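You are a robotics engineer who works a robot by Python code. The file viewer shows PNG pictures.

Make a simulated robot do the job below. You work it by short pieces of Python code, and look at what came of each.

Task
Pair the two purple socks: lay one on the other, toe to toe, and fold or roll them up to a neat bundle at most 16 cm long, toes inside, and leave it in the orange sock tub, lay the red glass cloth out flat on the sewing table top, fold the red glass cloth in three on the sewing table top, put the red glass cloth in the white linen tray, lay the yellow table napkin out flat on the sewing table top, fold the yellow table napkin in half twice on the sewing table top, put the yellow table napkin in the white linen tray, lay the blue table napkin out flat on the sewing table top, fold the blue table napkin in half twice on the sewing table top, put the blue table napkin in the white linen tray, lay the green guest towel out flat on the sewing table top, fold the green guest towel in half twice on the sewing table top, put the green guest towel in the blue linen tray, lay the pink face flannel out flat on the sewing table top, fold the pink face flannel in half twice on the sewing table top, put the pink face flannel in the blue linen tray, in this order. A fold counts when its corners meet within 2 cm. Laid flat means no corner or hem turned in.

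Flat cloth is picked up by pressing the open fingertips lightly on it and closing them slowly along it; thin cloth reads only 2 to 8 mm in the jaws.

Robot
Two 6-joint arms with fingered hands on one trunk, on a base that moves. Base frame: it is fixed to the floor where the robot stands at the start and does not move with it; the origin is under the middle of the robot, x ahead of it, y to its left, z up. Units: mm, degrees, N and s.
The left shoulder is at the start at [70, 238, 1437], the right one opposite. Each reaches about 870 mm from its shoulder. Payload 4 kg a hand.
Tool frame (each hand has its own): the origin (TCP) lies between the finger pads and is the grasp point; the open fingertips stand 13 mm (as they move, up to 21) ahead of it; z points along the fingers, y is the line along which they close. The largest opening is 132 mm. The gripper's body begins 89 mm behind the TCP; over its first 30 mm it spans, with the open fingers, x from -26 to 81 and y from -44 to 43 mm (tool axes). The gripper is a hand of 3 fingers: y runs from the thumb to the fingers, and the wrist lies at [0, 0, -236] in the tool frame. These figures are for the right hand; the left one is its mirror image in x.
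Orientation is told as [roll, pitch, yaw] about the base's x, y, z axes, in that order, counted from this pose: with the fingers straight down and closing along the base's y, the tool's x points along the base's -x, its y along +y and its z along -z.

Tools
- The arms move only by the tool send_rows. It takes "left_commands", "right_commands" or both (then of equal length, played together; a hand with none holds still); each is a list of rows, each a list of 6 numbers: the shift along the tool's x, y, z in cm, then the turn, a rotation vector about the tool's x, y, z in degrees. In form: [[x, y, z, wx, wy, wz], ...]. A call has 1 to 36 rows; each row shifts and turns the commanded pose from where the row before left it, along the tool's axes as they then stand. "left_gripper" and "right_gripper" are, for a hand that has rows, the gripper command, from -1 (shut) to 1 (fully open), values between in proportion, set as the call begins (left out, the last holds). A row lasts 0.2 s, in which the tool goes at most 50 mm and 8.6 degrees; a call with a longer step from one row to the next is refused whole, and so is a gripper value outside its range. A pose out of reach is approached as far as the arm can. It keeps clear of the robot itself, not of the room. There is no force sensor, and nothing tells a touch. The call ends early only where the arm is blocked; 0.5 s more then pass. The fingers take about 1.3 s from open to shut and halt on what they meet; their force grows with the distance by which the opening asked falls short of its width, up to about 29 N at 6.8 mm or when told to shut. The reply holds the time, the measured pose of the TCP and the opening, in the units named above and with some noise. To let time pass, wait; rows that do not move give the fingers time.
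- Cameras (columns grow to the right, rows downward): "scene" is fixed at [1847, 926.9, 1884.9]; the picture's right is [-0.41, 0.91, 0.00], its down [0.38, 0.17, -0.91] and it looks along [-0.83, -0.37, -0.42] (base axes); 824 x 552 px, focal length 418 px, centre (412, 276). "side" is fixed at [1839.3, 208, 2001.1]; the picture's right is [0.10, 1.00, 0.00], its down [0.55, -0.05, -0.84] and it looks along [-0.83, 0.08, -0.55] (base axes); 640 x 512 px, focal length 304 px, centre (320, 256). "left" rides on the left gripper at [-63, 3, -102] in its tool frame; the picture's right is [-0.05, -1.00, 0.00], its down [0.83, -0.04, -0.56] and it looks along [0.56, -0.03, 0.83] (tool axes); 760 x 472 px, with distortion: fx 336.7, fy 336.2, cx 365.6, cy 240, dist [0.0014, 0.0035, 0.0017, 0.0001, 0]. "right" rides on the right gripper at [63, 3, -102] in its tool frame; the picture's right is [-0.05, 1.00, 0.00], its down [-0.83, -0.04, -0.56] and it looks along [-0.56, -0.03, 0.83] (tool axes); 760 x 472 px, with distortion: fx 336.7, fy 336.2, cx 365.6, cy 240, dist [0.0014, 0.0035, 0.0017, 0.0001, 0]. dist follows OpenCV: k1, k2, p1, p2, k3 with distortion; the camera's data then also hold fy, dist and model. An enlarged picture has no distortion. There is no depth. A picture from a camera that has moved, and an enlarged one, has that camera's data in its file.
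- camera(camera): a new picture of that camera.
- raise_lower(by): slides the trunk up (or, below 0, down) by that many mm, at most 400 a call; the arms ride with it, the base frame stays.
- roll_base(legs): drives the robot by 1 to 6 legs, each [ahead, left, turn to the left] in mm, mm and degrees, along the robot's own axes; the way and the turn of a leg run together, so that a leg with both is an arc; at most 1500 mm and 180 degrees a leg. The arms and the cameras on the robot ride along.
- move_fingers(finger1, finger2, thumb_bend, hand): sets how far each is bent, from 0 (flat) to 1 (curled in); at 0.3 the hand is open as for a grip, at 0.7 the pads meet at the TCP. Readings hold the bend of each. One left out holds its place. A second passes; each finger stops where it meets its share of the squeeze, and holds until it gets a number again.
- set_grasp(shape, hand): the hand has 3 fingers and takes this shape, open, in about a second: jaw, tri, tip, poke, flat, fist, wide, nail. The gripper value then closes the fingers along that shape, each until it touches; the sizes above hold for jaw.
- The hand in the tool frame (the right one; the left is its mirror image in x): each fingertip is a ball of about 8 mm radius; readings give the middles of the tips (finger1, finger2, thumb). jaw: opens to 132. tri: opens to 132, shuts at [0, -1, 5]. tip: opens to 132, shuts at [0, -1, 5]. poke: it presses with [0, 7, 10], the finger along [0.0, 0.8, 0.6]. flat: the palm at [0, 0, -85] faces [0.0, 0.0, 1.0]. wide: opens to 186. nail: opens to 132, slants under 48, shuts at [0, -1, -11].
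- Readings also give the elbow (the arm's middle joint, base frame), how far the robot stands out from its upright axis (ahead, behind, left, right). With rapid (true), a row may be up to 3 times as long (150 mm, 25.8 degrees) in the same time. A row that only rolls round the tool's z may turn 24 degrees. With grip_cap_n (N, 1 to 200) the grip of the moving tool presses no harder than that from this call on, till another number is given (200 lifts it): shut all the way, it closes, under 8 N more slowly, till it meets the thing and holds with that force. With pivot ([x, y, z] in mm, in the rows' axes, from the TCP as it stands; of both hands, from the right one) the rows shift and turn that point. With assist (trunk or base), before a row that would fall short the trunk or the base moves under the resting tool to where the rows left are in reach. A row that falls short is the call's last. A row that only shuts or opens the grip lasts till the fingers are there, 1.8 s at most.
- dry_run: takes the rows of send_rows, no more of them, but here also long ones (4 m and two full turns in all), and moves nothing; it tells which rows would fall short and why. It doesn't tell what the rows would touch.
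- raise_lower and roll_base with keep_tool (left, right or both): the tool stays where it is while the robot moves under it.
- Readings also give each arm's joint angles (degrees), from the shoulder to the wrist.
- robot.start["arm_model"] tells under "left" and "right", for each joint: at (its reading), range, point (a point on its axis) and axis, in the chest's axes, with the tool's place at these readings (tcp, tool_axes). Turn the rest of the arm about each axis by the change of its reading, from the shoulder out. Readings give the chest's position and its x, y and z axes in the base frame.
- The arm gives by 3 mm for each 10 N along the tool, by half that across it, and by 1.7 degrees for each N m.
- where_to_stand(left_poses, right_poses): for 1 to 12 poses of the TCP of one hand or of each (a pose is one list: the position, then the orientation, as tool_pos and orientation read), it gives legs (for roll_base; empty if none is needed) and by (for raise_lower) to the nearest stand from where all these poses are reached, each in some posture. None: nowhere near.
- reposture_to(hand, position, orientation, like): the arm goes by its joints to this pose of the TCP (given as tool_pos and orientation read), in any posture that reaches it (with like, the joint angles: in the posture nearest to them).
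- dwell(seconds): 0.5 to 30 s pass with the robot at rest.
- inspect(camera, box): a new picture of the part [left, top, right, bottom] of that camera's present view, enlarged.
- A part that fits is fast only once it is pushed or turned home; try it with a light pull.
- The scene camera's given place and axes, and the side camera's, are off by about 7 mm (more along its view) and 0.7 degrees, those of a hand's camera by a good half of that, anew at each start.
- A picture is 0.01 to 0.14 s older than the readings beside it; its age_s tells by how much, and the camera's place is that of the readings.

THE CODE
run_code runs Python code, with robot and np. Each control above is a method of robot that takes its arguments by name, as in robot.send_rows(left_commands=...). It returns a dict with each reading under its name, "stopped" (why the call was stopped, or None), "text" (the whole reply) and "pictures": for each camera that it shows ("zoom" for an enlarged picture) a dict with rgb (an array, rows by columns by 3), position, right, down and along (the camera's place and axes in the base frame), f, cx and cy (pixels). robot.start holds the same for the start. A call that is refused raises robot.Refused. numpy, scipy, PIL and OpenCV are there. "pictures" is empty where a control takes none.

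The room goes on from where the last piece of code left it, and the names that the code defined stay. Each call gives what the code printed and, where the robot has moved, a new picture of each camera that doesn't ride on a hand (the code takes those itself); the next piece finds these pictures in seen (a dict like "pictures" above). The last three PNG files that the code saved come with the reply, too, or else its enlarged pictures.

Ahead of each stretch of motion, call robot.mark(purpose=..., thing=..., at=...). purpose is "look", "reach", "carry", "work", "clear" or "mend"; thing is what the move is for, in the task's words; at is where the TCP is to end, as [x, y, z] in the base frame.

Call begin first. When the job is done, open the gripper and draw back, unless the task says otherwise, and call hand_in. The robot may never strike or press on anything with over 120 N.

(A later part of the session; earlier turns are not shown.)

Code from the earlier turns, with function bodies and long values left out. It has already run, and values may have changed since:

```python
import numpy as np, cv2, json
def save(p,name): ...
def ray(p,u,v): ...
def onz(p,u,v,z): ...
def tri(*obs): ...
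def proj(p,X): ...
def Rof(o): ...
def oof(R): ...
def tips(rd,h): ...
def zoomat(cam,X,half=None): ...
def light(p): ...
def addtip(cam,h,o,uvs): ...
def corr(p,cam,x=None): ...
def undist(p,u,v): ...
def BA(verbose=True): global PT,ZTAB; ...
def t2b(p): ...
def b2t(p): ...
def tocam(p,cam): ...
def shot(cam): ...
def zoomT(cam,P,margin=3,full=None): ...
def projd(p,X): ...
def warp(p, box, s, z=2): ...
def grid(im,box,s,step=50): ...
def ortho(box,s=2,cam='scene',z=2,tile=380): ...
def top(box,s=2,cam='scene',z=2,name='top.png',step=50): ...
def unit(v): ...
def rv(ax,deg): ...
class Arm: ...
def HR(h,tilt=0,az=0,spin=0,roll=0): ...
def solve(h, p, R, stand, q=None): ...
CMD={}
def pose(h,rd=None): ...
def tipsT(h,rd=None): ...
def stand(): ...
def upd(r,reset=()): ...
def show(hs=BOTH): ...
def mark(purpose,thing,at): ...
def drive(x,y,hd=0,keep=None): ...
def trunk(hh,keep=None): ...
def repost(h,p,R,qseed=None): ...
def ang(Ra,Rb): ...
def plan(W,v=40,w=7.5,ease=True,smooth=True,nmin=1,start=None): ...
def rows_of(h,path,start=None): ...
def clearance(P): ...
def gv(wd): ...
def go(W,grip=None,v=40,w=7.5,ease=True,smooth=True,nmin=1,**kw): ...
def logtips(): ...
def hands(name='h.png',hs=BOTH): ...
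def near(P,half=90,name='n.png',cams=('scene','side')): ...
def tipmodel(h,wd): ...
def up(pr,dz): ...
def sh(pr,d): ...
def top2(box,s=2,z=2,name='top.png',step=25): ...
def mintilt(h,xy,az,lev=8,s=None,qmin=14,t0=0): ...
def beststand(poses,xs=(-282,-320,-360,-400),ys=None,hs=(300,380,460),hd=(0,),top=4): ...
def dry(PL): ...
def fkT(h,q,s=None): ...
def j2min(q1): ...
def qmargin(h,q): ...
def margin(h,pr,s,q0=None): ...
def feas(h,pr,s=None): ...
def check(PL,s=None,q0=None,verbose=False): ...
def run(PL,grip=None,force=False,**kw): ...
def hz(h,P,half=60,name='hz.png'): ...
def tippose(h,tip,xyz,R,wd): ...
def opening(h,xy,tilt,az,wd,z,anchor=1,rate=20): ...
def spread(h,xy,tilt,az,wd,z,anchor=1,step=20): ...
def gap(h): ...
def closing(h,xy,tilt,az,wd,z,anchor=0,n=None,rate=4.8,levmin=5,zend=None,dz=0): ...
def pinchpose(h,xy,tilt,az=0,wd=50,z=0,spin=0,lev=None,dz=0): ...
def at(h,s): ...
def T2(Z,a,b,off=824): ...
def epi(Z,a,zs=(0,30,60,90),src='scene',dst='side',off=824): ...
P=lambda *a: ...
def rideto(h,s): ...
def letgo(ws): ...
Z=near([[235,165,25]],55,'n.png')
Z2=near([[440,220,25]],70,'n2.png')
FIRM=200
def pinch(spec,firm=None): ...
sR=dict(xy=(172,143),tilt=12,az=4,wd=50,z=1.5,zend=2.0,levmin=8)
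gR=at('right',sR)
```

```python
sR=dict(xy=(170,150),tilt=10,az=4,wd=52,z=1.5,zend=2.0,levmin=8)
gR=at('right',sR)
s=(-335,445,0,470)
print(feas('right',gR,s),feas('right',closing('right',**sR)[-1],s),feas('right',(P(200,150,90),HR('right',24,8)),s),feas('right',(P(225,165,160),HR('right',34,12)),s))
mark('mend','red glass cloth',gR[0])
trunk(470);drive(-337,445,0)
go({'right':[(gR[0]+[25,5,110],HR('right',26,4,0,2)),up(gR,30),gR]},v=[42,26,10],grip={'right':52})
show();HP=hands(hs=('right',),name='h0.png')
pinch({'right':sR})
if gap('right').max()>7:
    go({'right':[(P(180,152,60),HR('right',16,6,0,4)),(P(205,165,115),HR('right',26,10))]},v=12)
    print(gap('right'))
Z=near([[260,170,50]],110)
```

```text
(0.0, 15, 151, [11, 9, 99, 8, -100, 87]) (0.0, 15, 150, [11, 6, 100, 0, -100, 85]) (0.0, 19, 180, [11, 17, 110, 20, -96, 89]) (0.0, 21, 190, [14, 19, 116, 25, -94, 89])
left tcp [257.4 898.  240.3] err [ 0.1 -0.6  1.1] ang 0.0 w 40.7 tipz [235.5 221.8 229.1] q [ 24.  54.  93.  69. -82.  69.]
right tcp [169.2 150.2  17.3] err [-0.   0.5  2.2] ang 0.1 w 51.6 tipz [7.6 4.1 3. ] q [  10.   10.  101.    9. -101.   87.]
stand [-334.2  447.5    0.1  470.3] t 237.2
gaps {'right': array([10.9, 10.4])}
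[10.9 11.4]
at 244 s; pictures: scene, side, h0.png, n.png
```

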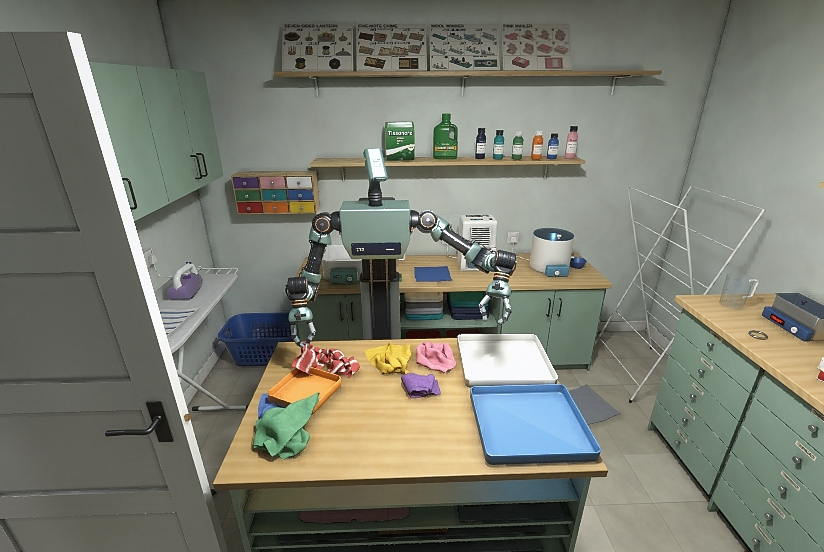

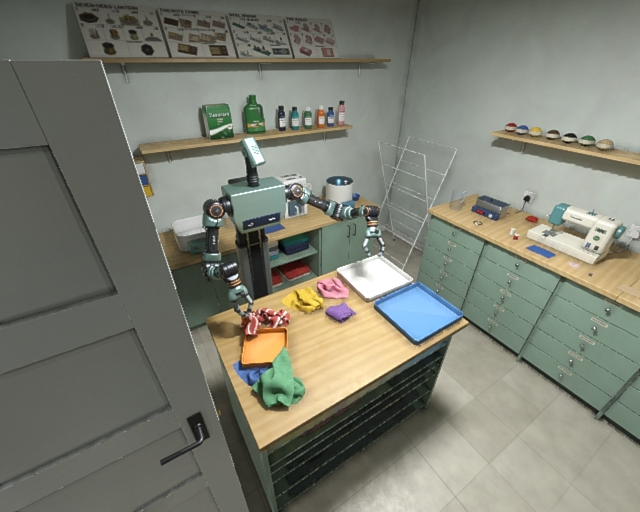

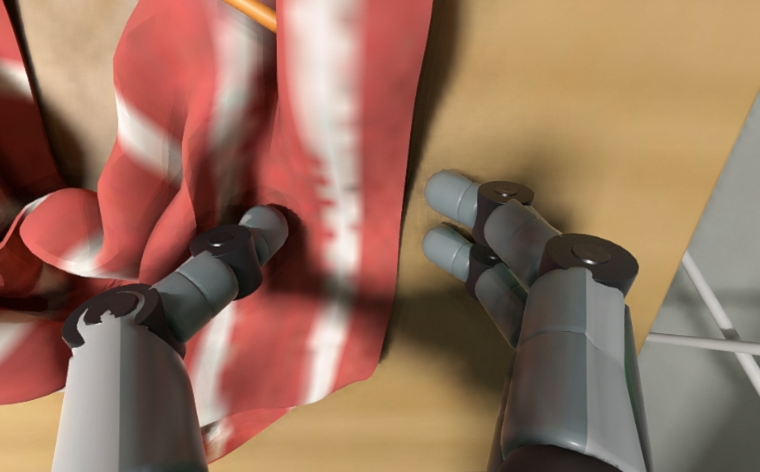

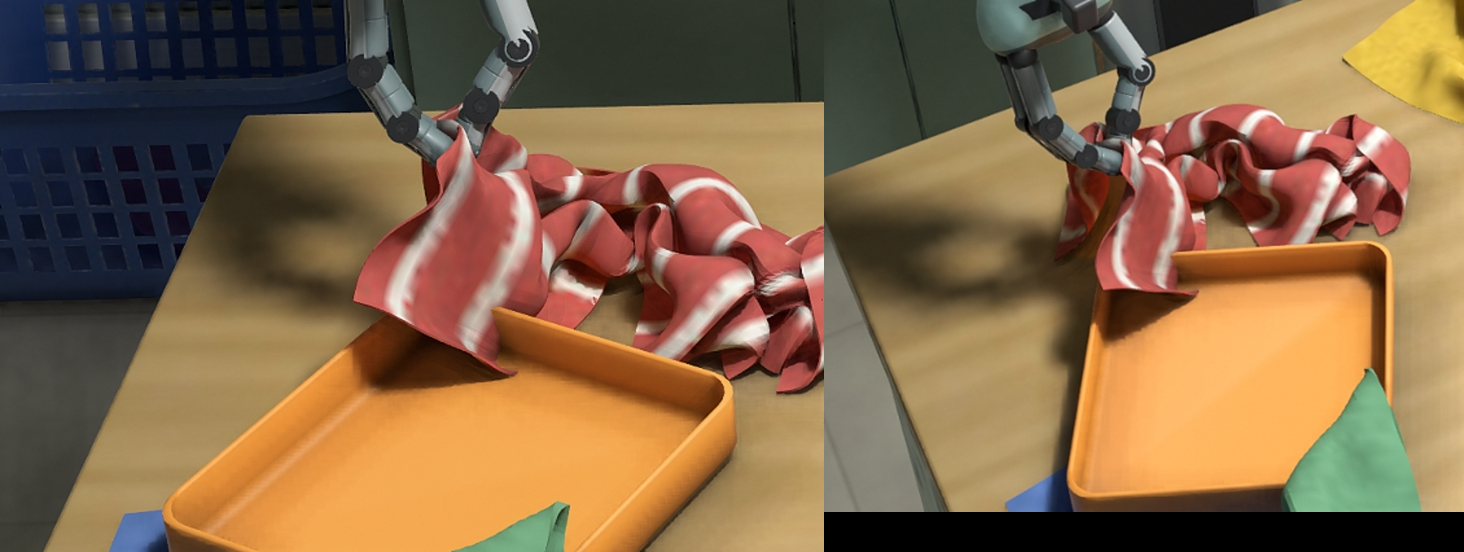

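```python
go({'right':[(P(218,180,215),HR('right',36,12))]},v=14)
print(gap('right'))
Z=near([[260,190,90]],130)
```

```text
[10.9 11.5]
at 246 s; pictures: scene, side, n.png
```

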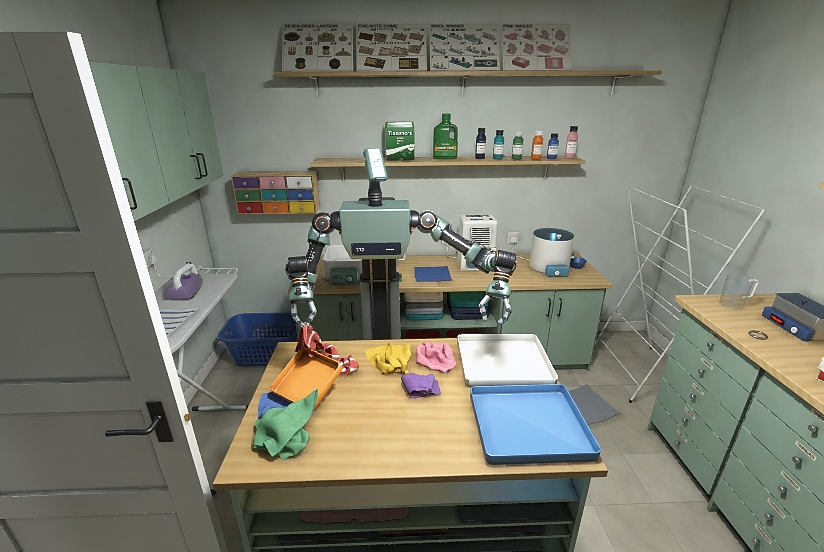

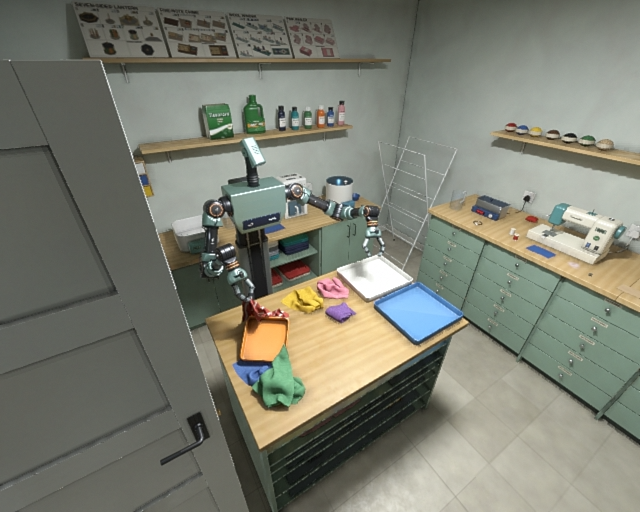

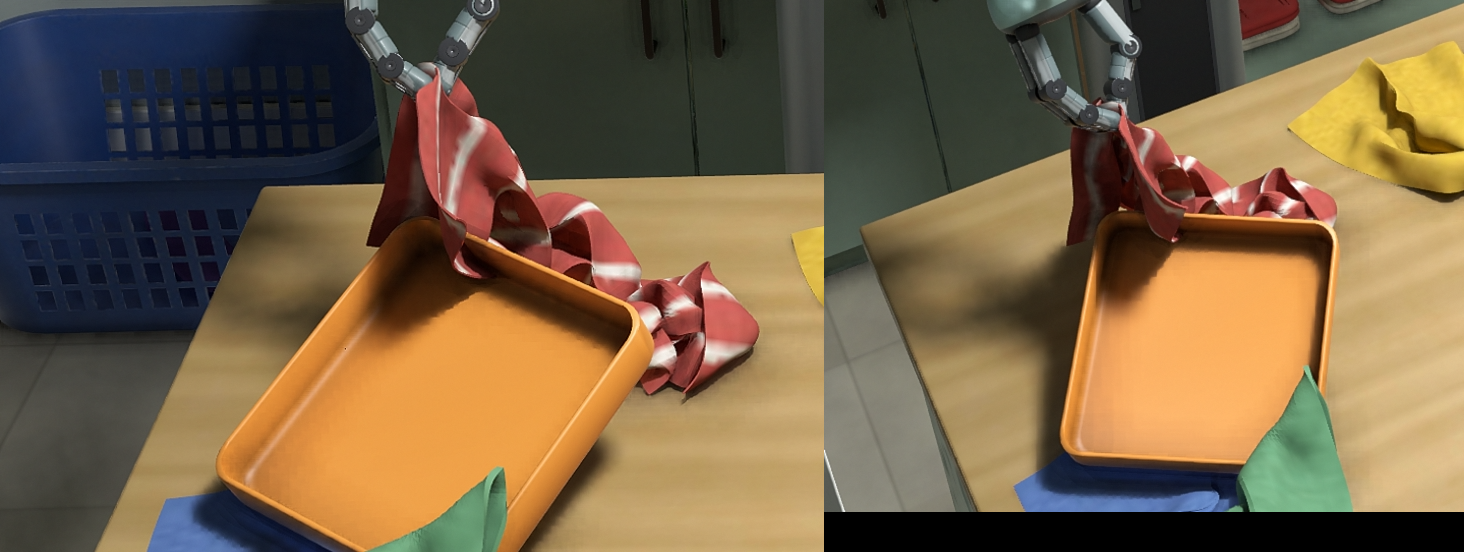

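```python
go({'right':[(P(210,170,120),HR('right',30,20,0,-6))]},v=14)
RL=HR('left',30,55,0,-12);RR=HR('right',32,32,0,-8)
PS=[('left',(P(310,245,18),RL)),('left',(P(310,260,110),RL)),('right',(P(210,170,120),RR)),('right',(P(215,175,260),HR('right',45,32,0,-8)))]
print(beststand(PS,xs=(-340,-380,-420),ys=(230,260,290,320),hs=(470,),hd=(0,-10),top=6))
Zt=near([[320,200,20]],140,'n.png')
```

```text
[(2.7, -340, 290, 0, 470), (-2.3, -340, 320, 0, 470), (-4.7, -380, 320, -10, 470), (-6.0, -380, 230, 0, 470), (-8.0, -340, 260, 0, 470), (-10.3, -340, 320, -10, 470)]
at 249 s; pictures: scene, side, n.png
```

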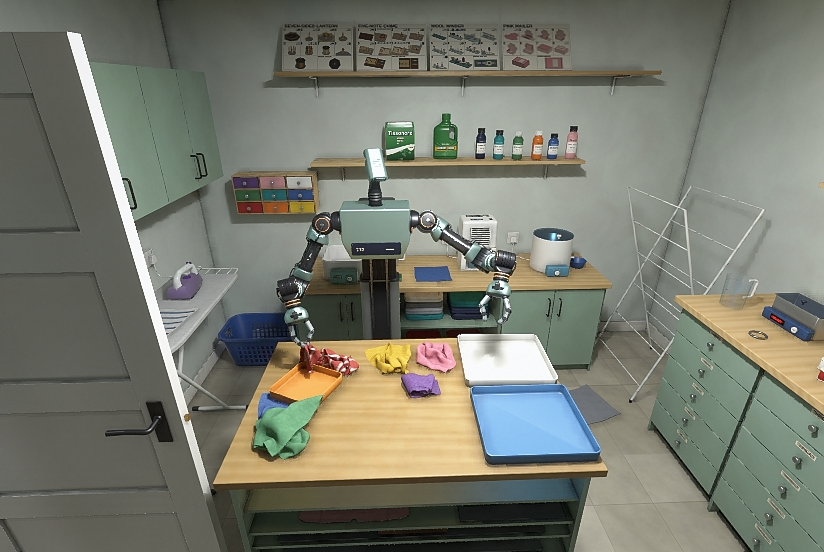

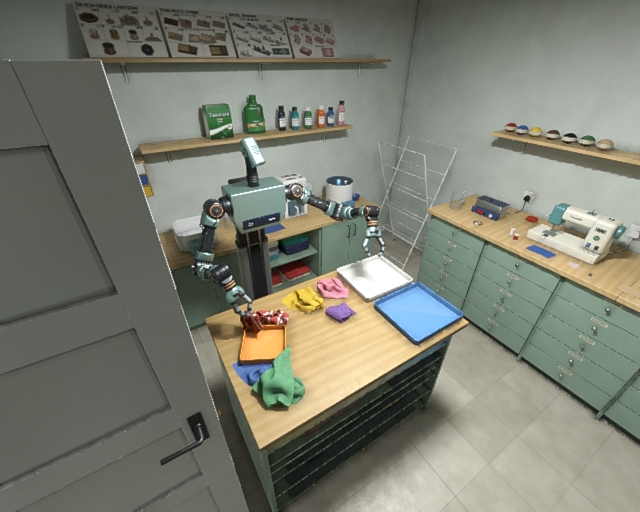

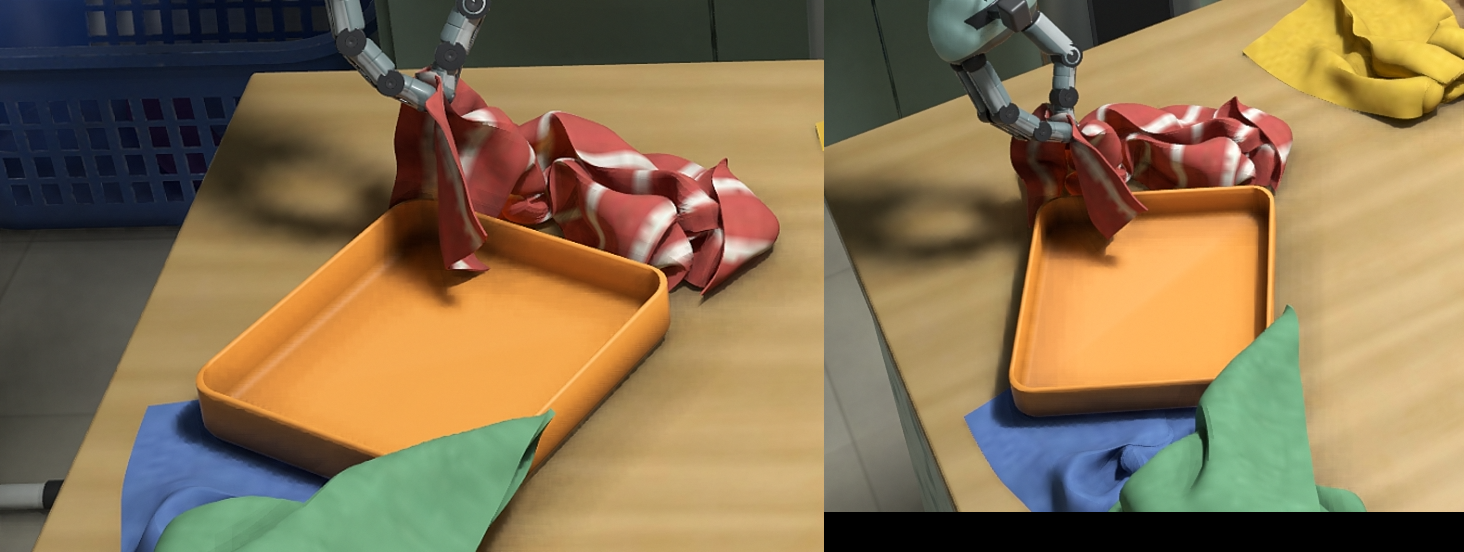

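```python
s=(-340,290,0,470)
RR=HR('right',32,36,0,-12);RL=HR('left',30,55,0,-14)
pl=tippose('left',1,[302,225,4.0],RL,6)
print(feas('right',(P(210,170,120),RR),s),feas('left',pl,s),feas('left',sh(pl,(0,20,90)),s),feas('right',(P(215,180,260),HR('right',45,36,0,-10)),s))
mark('mend','orange sock tub',pl[0])
go({'right':[(P(210,170,120),RR)]})
drive(-343,288,0,keep='right');show()
go({'left':[(P(300,480,190),HR('left',32,45,0,-8)),sh(pl,(0,25,95)),up(pl,14)]},v=[45,40,18],grip={'left':6})
show()
Zt=near([[300,210,40]],110,'n.png')
```

```text
(0.0, 7, 168, [17, -2, 105, 25, -100, 67]) (0.0, 0, 168, [49, -18, 31, 19, -69, 46]) (0.0, -1, 227, [46, -18, 55, 17, -88, 52]) (0.0, 9, 168, [24, -2, 119, 30, -106, 77])
left tcp [250.  742.2 238.7] err [0. 0. 0.] ang 0.0 w 40.7 tipz [233.8 220.1 227.6] q [ 24.  55.  93.  69. -82.  69.]
right tcp [210.6 173.4 118.8] err [0. 0. 0.] ang 0.0 w 0.0 tipz [111.8 100.3 109.9] q [  17.   -2.  106.   25. -100.   67.]
stand [-340.1  291.2    0.   469.5] t 254.0
left rows 19 ikerr 0.0 clear 182 maxdq 8 min|q5| 72 margins [ 92.  -2.  26.  99.  13. 104.] q [ 48. -19.  36.  18. -72.  48.]
Traceback (most recent call last):
  File "code101", line 9, in <module>
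    go({'left':[(P(300,480,190),HR('left',32,45,0,-8)),sh(pl,(0,25,95)),up(pl,14)]},v=[45,40,18],grip={'left':6})
    ~~^^^^^^^^^^^^^^^^^^^^^^^^^^^^^^^^^^^^^^^^^^^^^^^^^^^^^^^^^^^^^^^^^^^^^^^^^^^^^^^^^^^^^^^^^^^^^^^^^^^^^^^^^^^
  File "code15", line 71, in go
    def go(W,grip=None,v=40,w=7.5,ease=True,smooth=True,nmin=1,**kw): return run(plan(W,v,w,ease,smooth,nmin),grip,**kw)
                                                                             ~~~^^^^^^^^^^^^^^^^^^^^^^^^^^^^^^^^^^^^^^^^
  File "code33", line 30, in run
    assert ok,'path fails my check'
           ^^
AssertionError: path fails my check
at 254 s; pictures: scene, side
```

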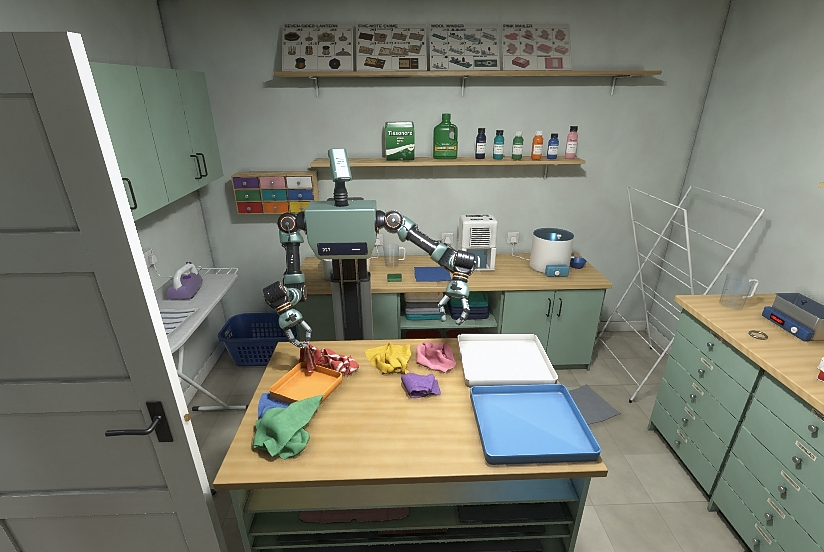

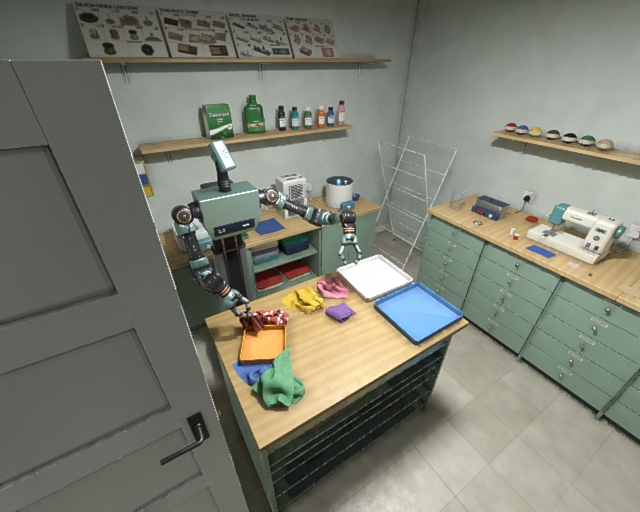

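```python
RL=HR('left',36,62,0,-10)
pl=tippose('left',1,[322,234,4.5],RL,6)
print(feas('left',pl),feas('left',sh(pl,(0,25,95))))
go({'left':[(P(300,480,190),HR('left',34,48,0,-8)),sh(pl,(0,25,95)),up(pl,12)]},v=[45,40,18],grip={'left':6})
show(('left',))
Zt=near([[300,210,40]],110,'n0.png')
go({'left':[pl]},v=6);show(('left',))
```

```text
(0.0, 3, 159, [52, -16, 25, 27, -64, 33]) (0.0, 2, 226, [46, -15, 53, 23, -85, 42])
left tcp [317.9 224.7  39.7] err [0.6 0.8 2.3] ang 0.4 w 5.2 tipz [33.2 18.6 30.7] q [ 48. -16.  36.  24. -69.  36.]
stand [-340.1  289.4    0.   468.2] t 259.0
left tcp [318.4 224.   27.5] err [1.1 0.1 2.1] ang 0.3 w 5.2 tipz [21.   7.8 18.5] q [ 50. -16.  30.  25. -66.  34.]
stand [-340.6  289.4    0.   468.3] t 260.3
at 260 s; pictures: scene, side, n0.png
```

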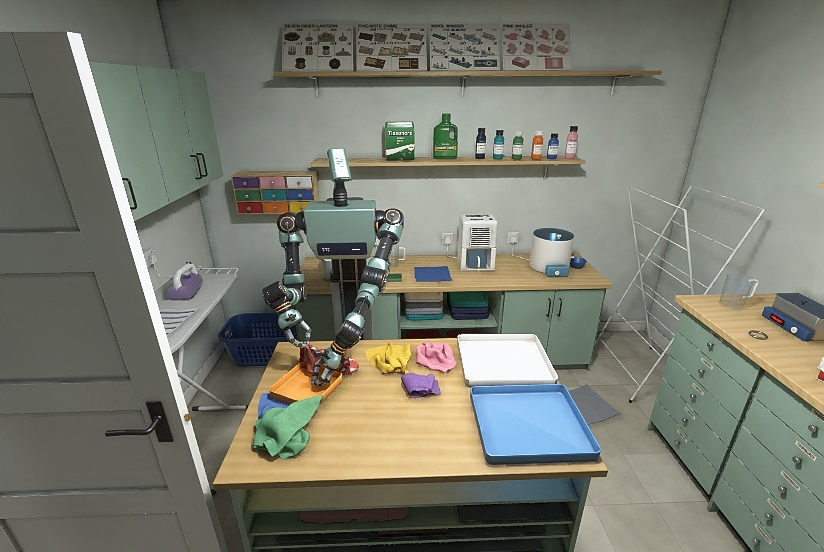

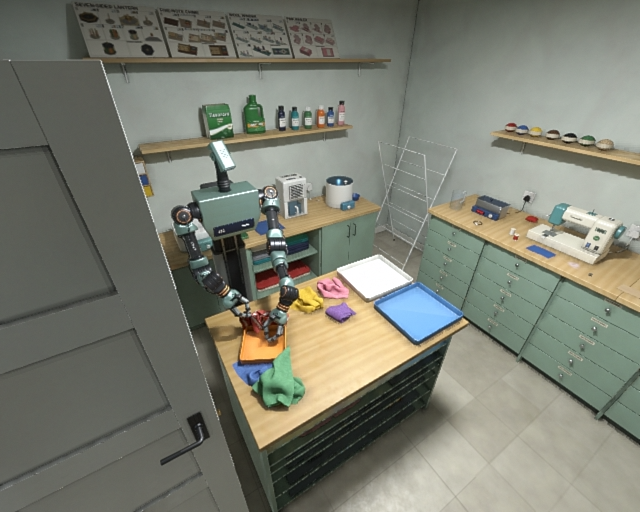

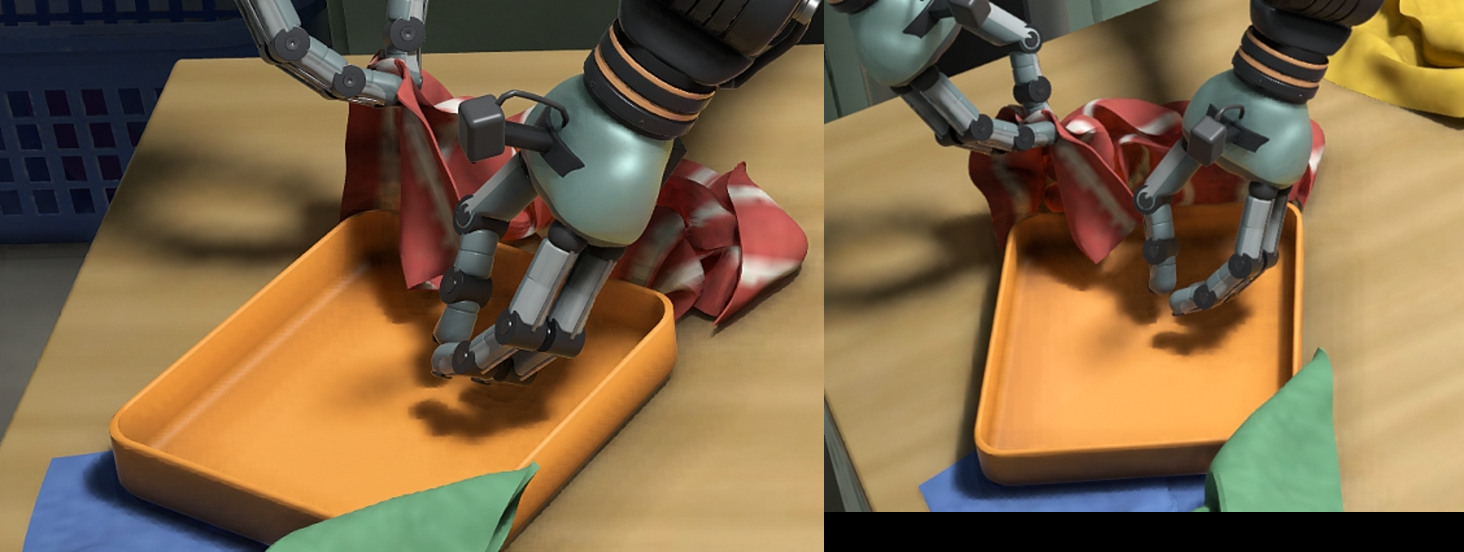

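```python
go({'left':[up(pl,-3.5)]},v=3);show(('left',))
mark('mend','red glass cloth',[215,172,195])
go({'right':[(P(216,172,178),HR('right',38,36,0,-11))]},v=8)
show();print(gap('right'))
Zt=near([[260,190,70]],100,'n.png')
```

```text
left tcp [320.  223.1  27.7] err [ 2.7 -0.8  5.8] ang 0.5 w 5.2 tipz [21.2  8.  18.7] q [ 51. -16.  29.  25. -65.  34.]
stand [-340.9  287.9    0.   469. ] t 261.3
left tcp [322.5 222.3  35.3] err [ 5.2 -1.6 13.4] ang 0.8 w 5.3 tipz [28.9 16.6 26.3] q [ 51. -16.  30.  25. -66.  34.]
right tcp [214.1 168.6 177.6] err [-1.9 -3.4 -0.4] ang 0.2 w 0.0 tipz [171.7 158.4 168. ] q [  19.   -1.  112.   29. -102.   71.]
stand [-341.4  288.     0.   469. ] t 263.6
[11.2 10.8]
at 264 s; pictures: scene, side, n.png
```

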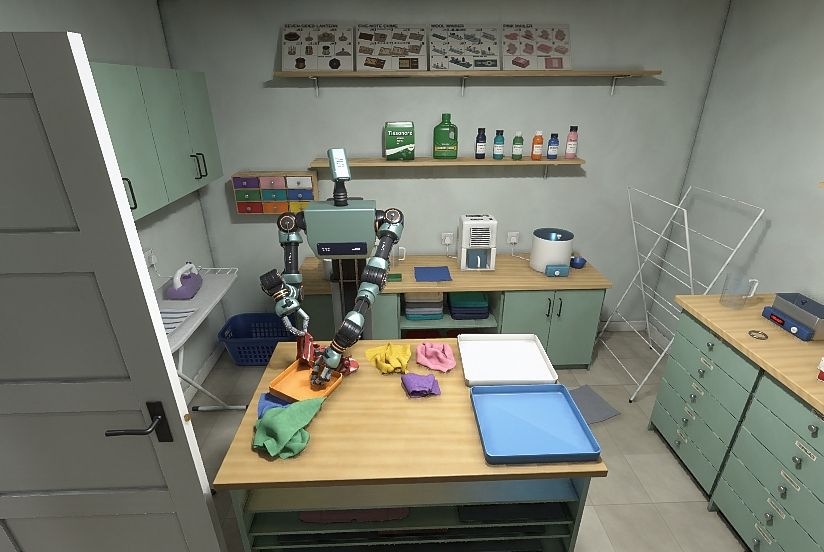

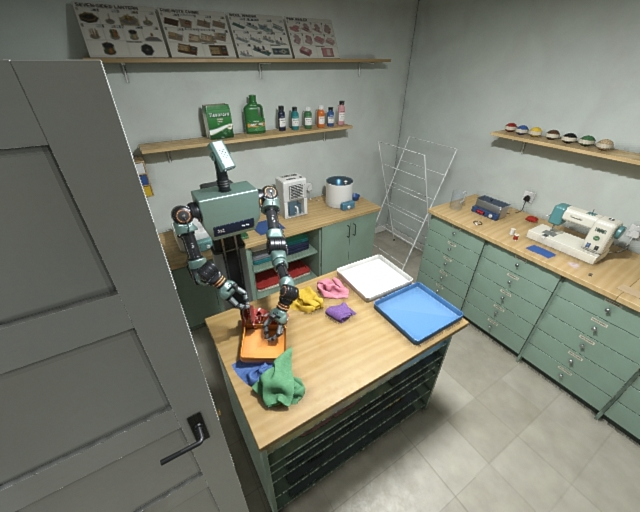

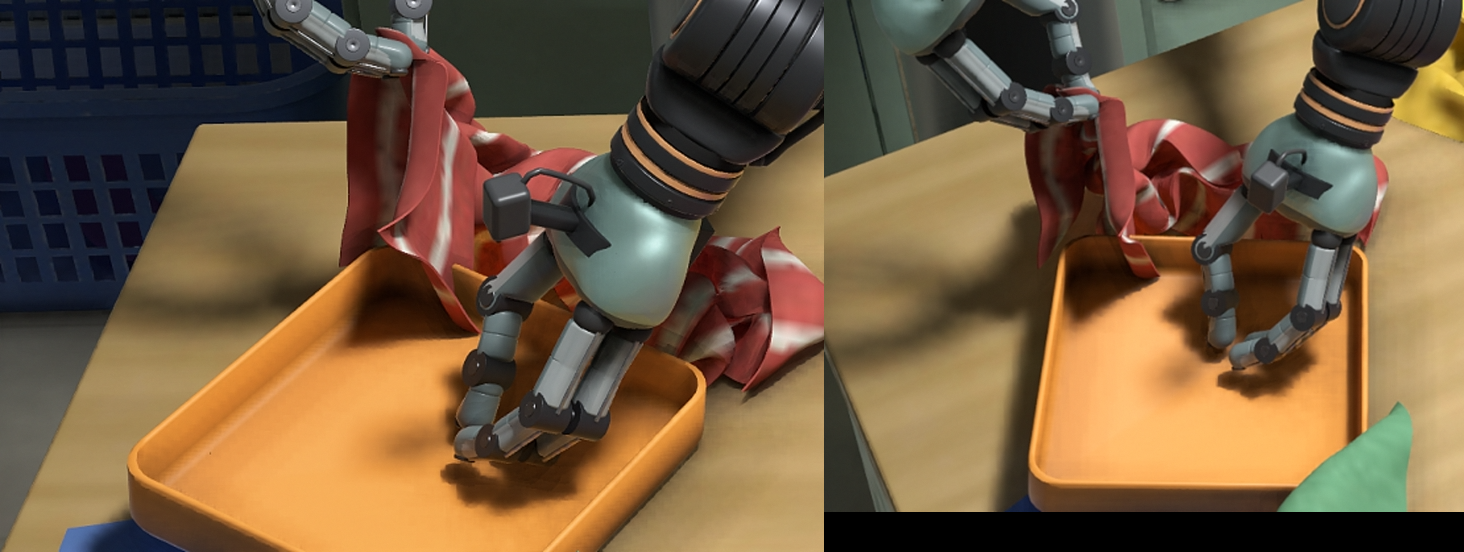

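```python
HP=hands();zl=hz('left',[245,195,20],45);Z=near([[245,195,25]],35)
go({'right':[(P(216,172,155),HR('right',36,36,0,-11))]},v=10);show()
```

```text
left tcp [319.8 220.8  31.3] err [ 2.5 -3.1  9.4] ang 0.7 w 5.3 tipz [24.9  9.  22.3] q [ 51. -16.  29.  26. -65.  34.]
right tcp [215.  167.6 156.7] err [-1.  -4.4  1.7] ang 0.6 w 0.0 tipz [150.4 137.7 147.1] q [  18.   -1.  110.   28. -100.   70.]
stand [-339.9  288.2    0.   469.8] t 265.2
at 265 s; pictures: scene, side, h.png, hz.png, n.png
```

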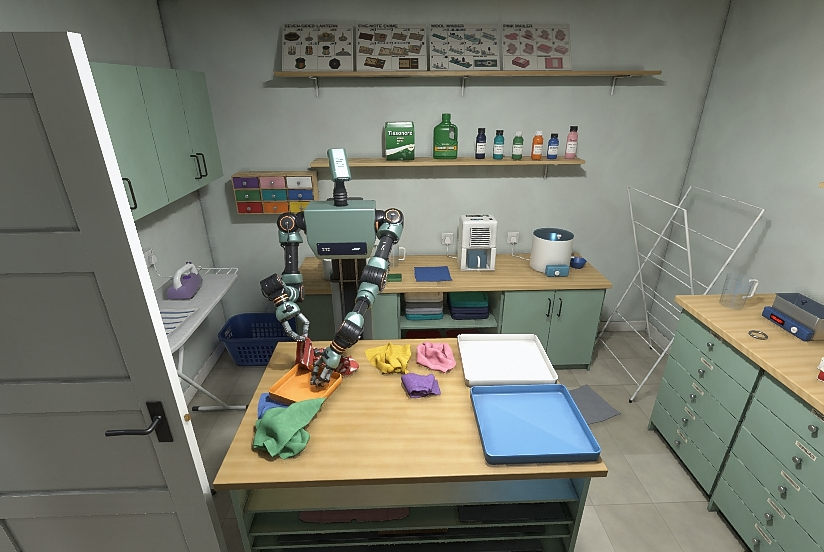

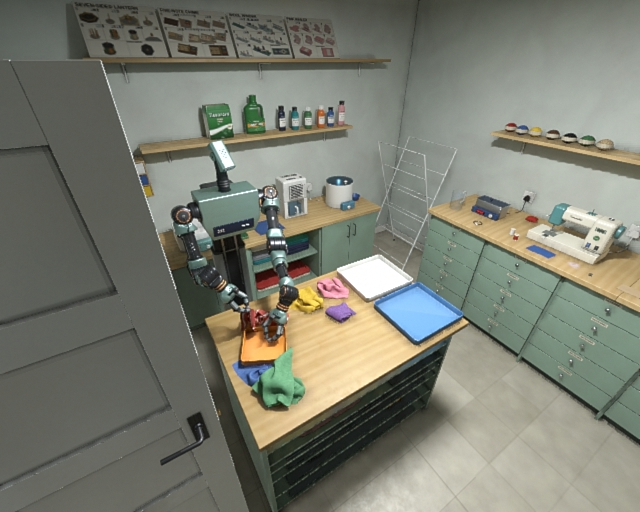

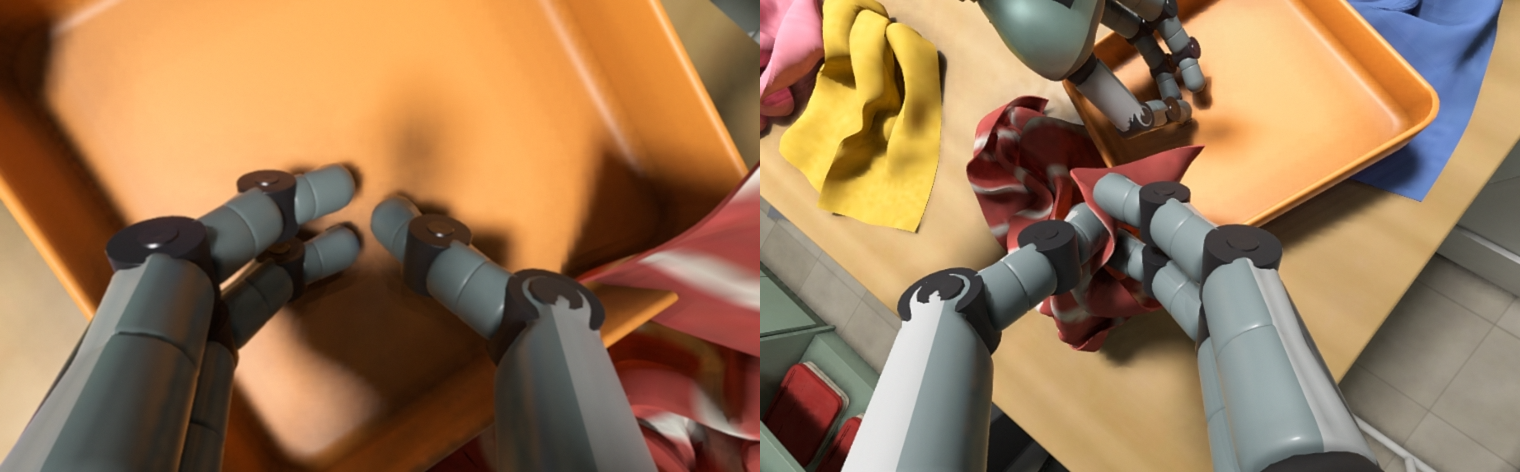

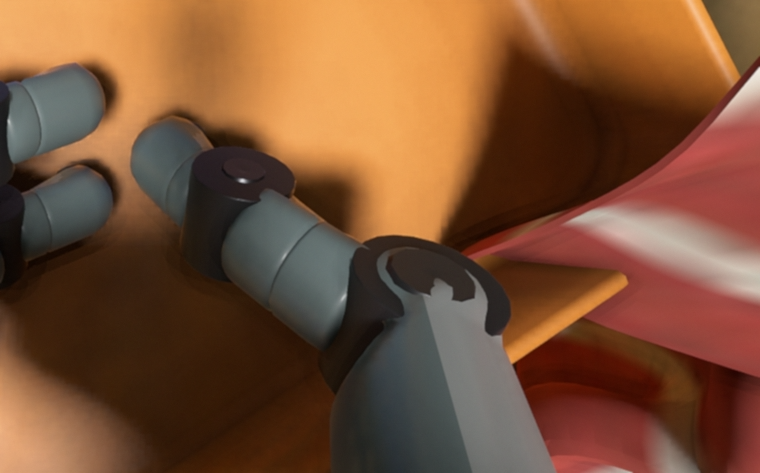

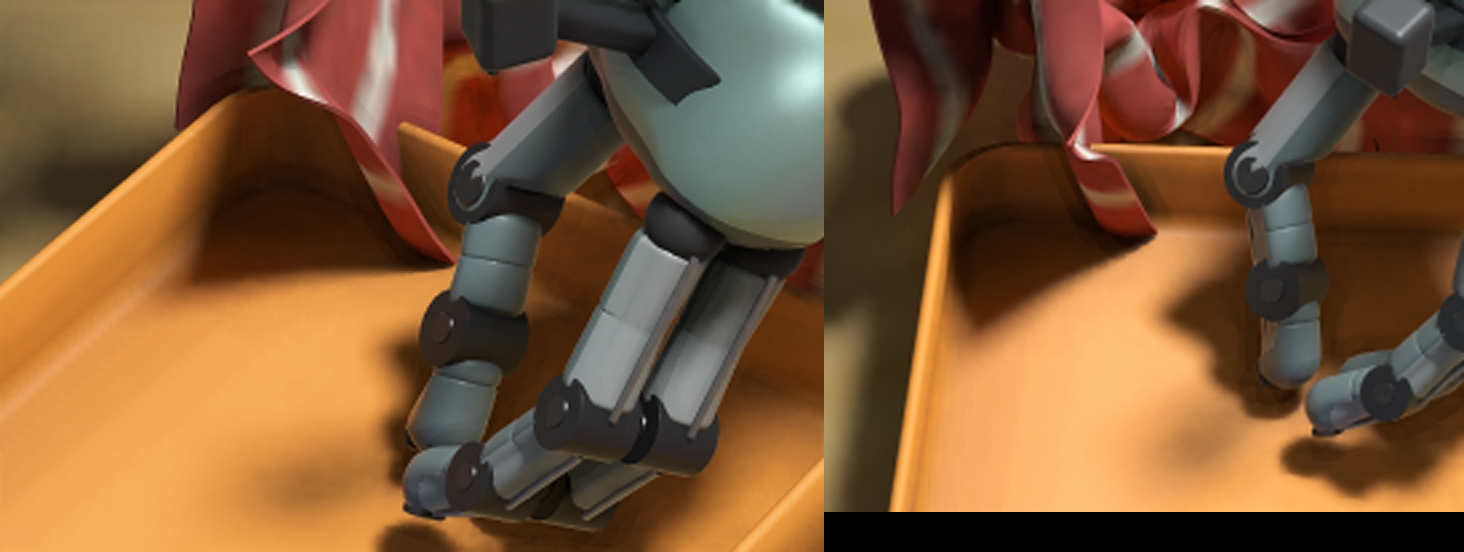

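```python
for p in ((170,160,80),(125,150,45),(95,140,40),(70,135,40)):
    print(p,[feas('right',(P(*p),HR('right',t,a,0,r_))) [:3] for t,a,r_ in ((20,36,-16),(14,40,-22),(8,30,-26))])
```

```text
(170, 160, 80) [(0.0, 7, 163), (0.0, 0, 162), (5.7, 0, 163)]
(125, 150, 45) [(0.0, 9, 159), (0.0, 2, 154), (0.0, 1, 152)]
(95, 140, 40) [(0.0, 10, 164), (0.0, 2, 154), (0.0, 0, 152)]
(70, 135, 40) [(0.0, 10, 171), (0.0, 2, 160), (0.4, 0, 157)]
at 265 s; pictures: none, as the robot has not moved
```

```python
Rp=HR('right',20,36,0,-16)
go({'right':[(P(178,164,95),HR('right',26,36,0,-14)),(P(125,155,48),Rp)]},v=16);show()
Z=near([[215,180,25]],70,'n0.png')
go({'right':[(P(98,155,42),Rp)]},v=6);show();print(gap('right'))
Z=near([[215,180,25]],80)
```

```text
left tcp [320.7 223.   28.8] err [ 3.4 -0.9  6.9] ang 0.7 w 5.5 tipz [22.4  7.8 19.8] q [ 51. -16.  28.  26. -65.  34.]
right tcp [125.5 152.9  48.5] err [ 0.5 -2.1  0.5] ang 0.2 w 0.0 tipz [38.6 31.8 39.8] q [   7.   -1.  108.   24. -106.   66.]
stand [-341.2  287.     0.   470.4] t 268.6
left tcp [317.3 222.4  26.9] err [ 0.  -1.5  5. ] ang 0.3 w 4.4 tipz [20.4  7.8 17.9] q [ 51. -16.  28.  26. -65.  34.]
right tcp [ 98.  155.3  42.1] err [-0.   0.3  0.1] ang 0.4 w 0.0 tipz [32.2 25.9 33.2] q [   2.   -1.  113.   24. -105.   66.]
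stand [-341.6  287.     0.   470.4] t 270.3
[11.3 10. ]
at 271 s; pictures: scene, side, n0.png, n.png
```

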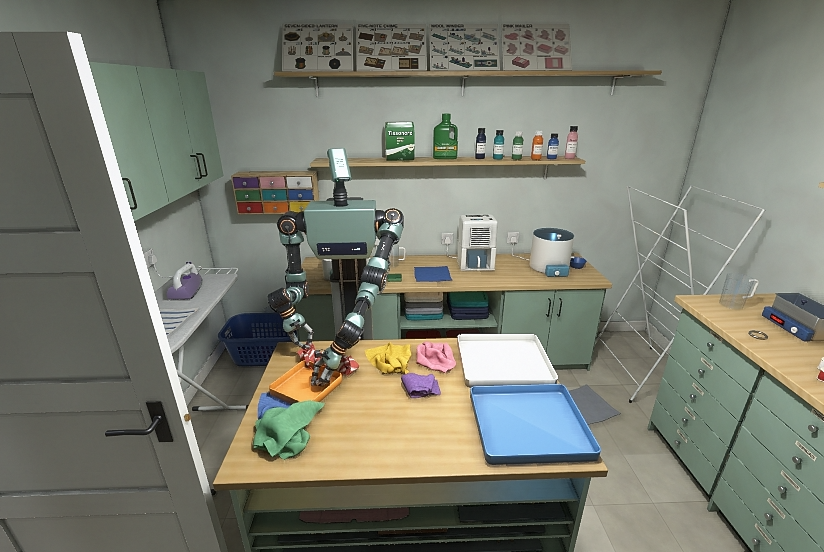

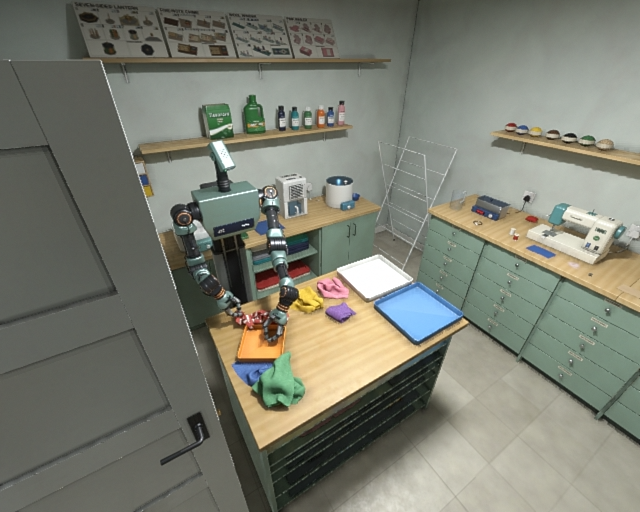

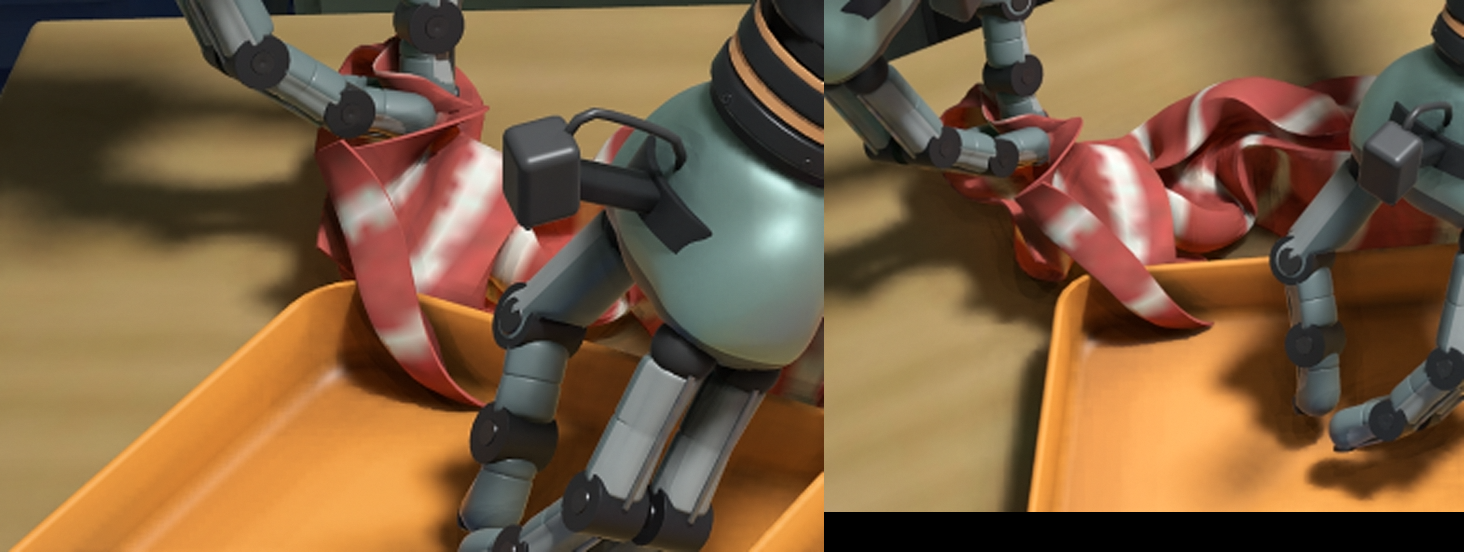

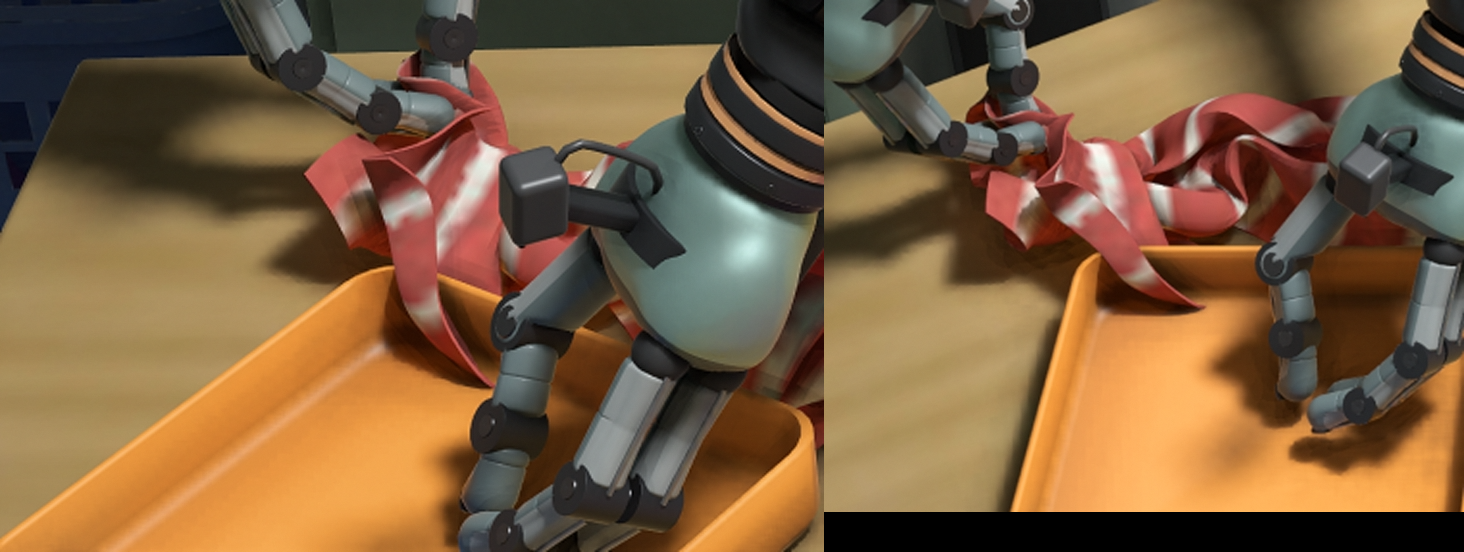

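```python
go({'right':[(P(84,153,38),Rp)]},v=5);show();print(gap('right'))
Z=near([[215,180,25]],80,'n0.png')
go({'right':[(P(70,151,36),Rp)]},v=5);show();print(gap('right'))
Z=near([[200,180,25]],90)
```

```text
left tcp [319.  222.2  28.8] err [ 1.7 -1.7  6.9] ang 0.3 w 5.5 tipz [22.3  8.  19.8] q [ 51. -16.  28.  26. -65.  34.]
right tcp [ 84.2 152.2  37.9] err [ 0.2 -0.8 -0.1] ang 0.4 w 0.0 tipz [28.  21.7 29.6] q [  -1.   -1.  115.   24. -105.   65.]
stand [-341.7  288.7    0.   469.5] t 272.1
[10.7  9.4]
left tcp [319.  222.4  29. ] err [ 1.7 -1.5  7.1] ang 0.3 w 4.7 tipz [22.5  8.  20. ] q [ 51. -16.  28.  26. -65.  34.]
right tcp [ 71.1 150.7  37.4] err [ 1.1 -0.3  1.4] ang 0.6 w 0.0 tipz [27.5 21.2 29. ] q [  -3.   -0.  118.   25. -105.   66.]
stand [-341.7  288.8    0.   469.5] t 273.3
[10.7  9.4]
at 273 s; pictures: scene, side, n0.png, n.png
```

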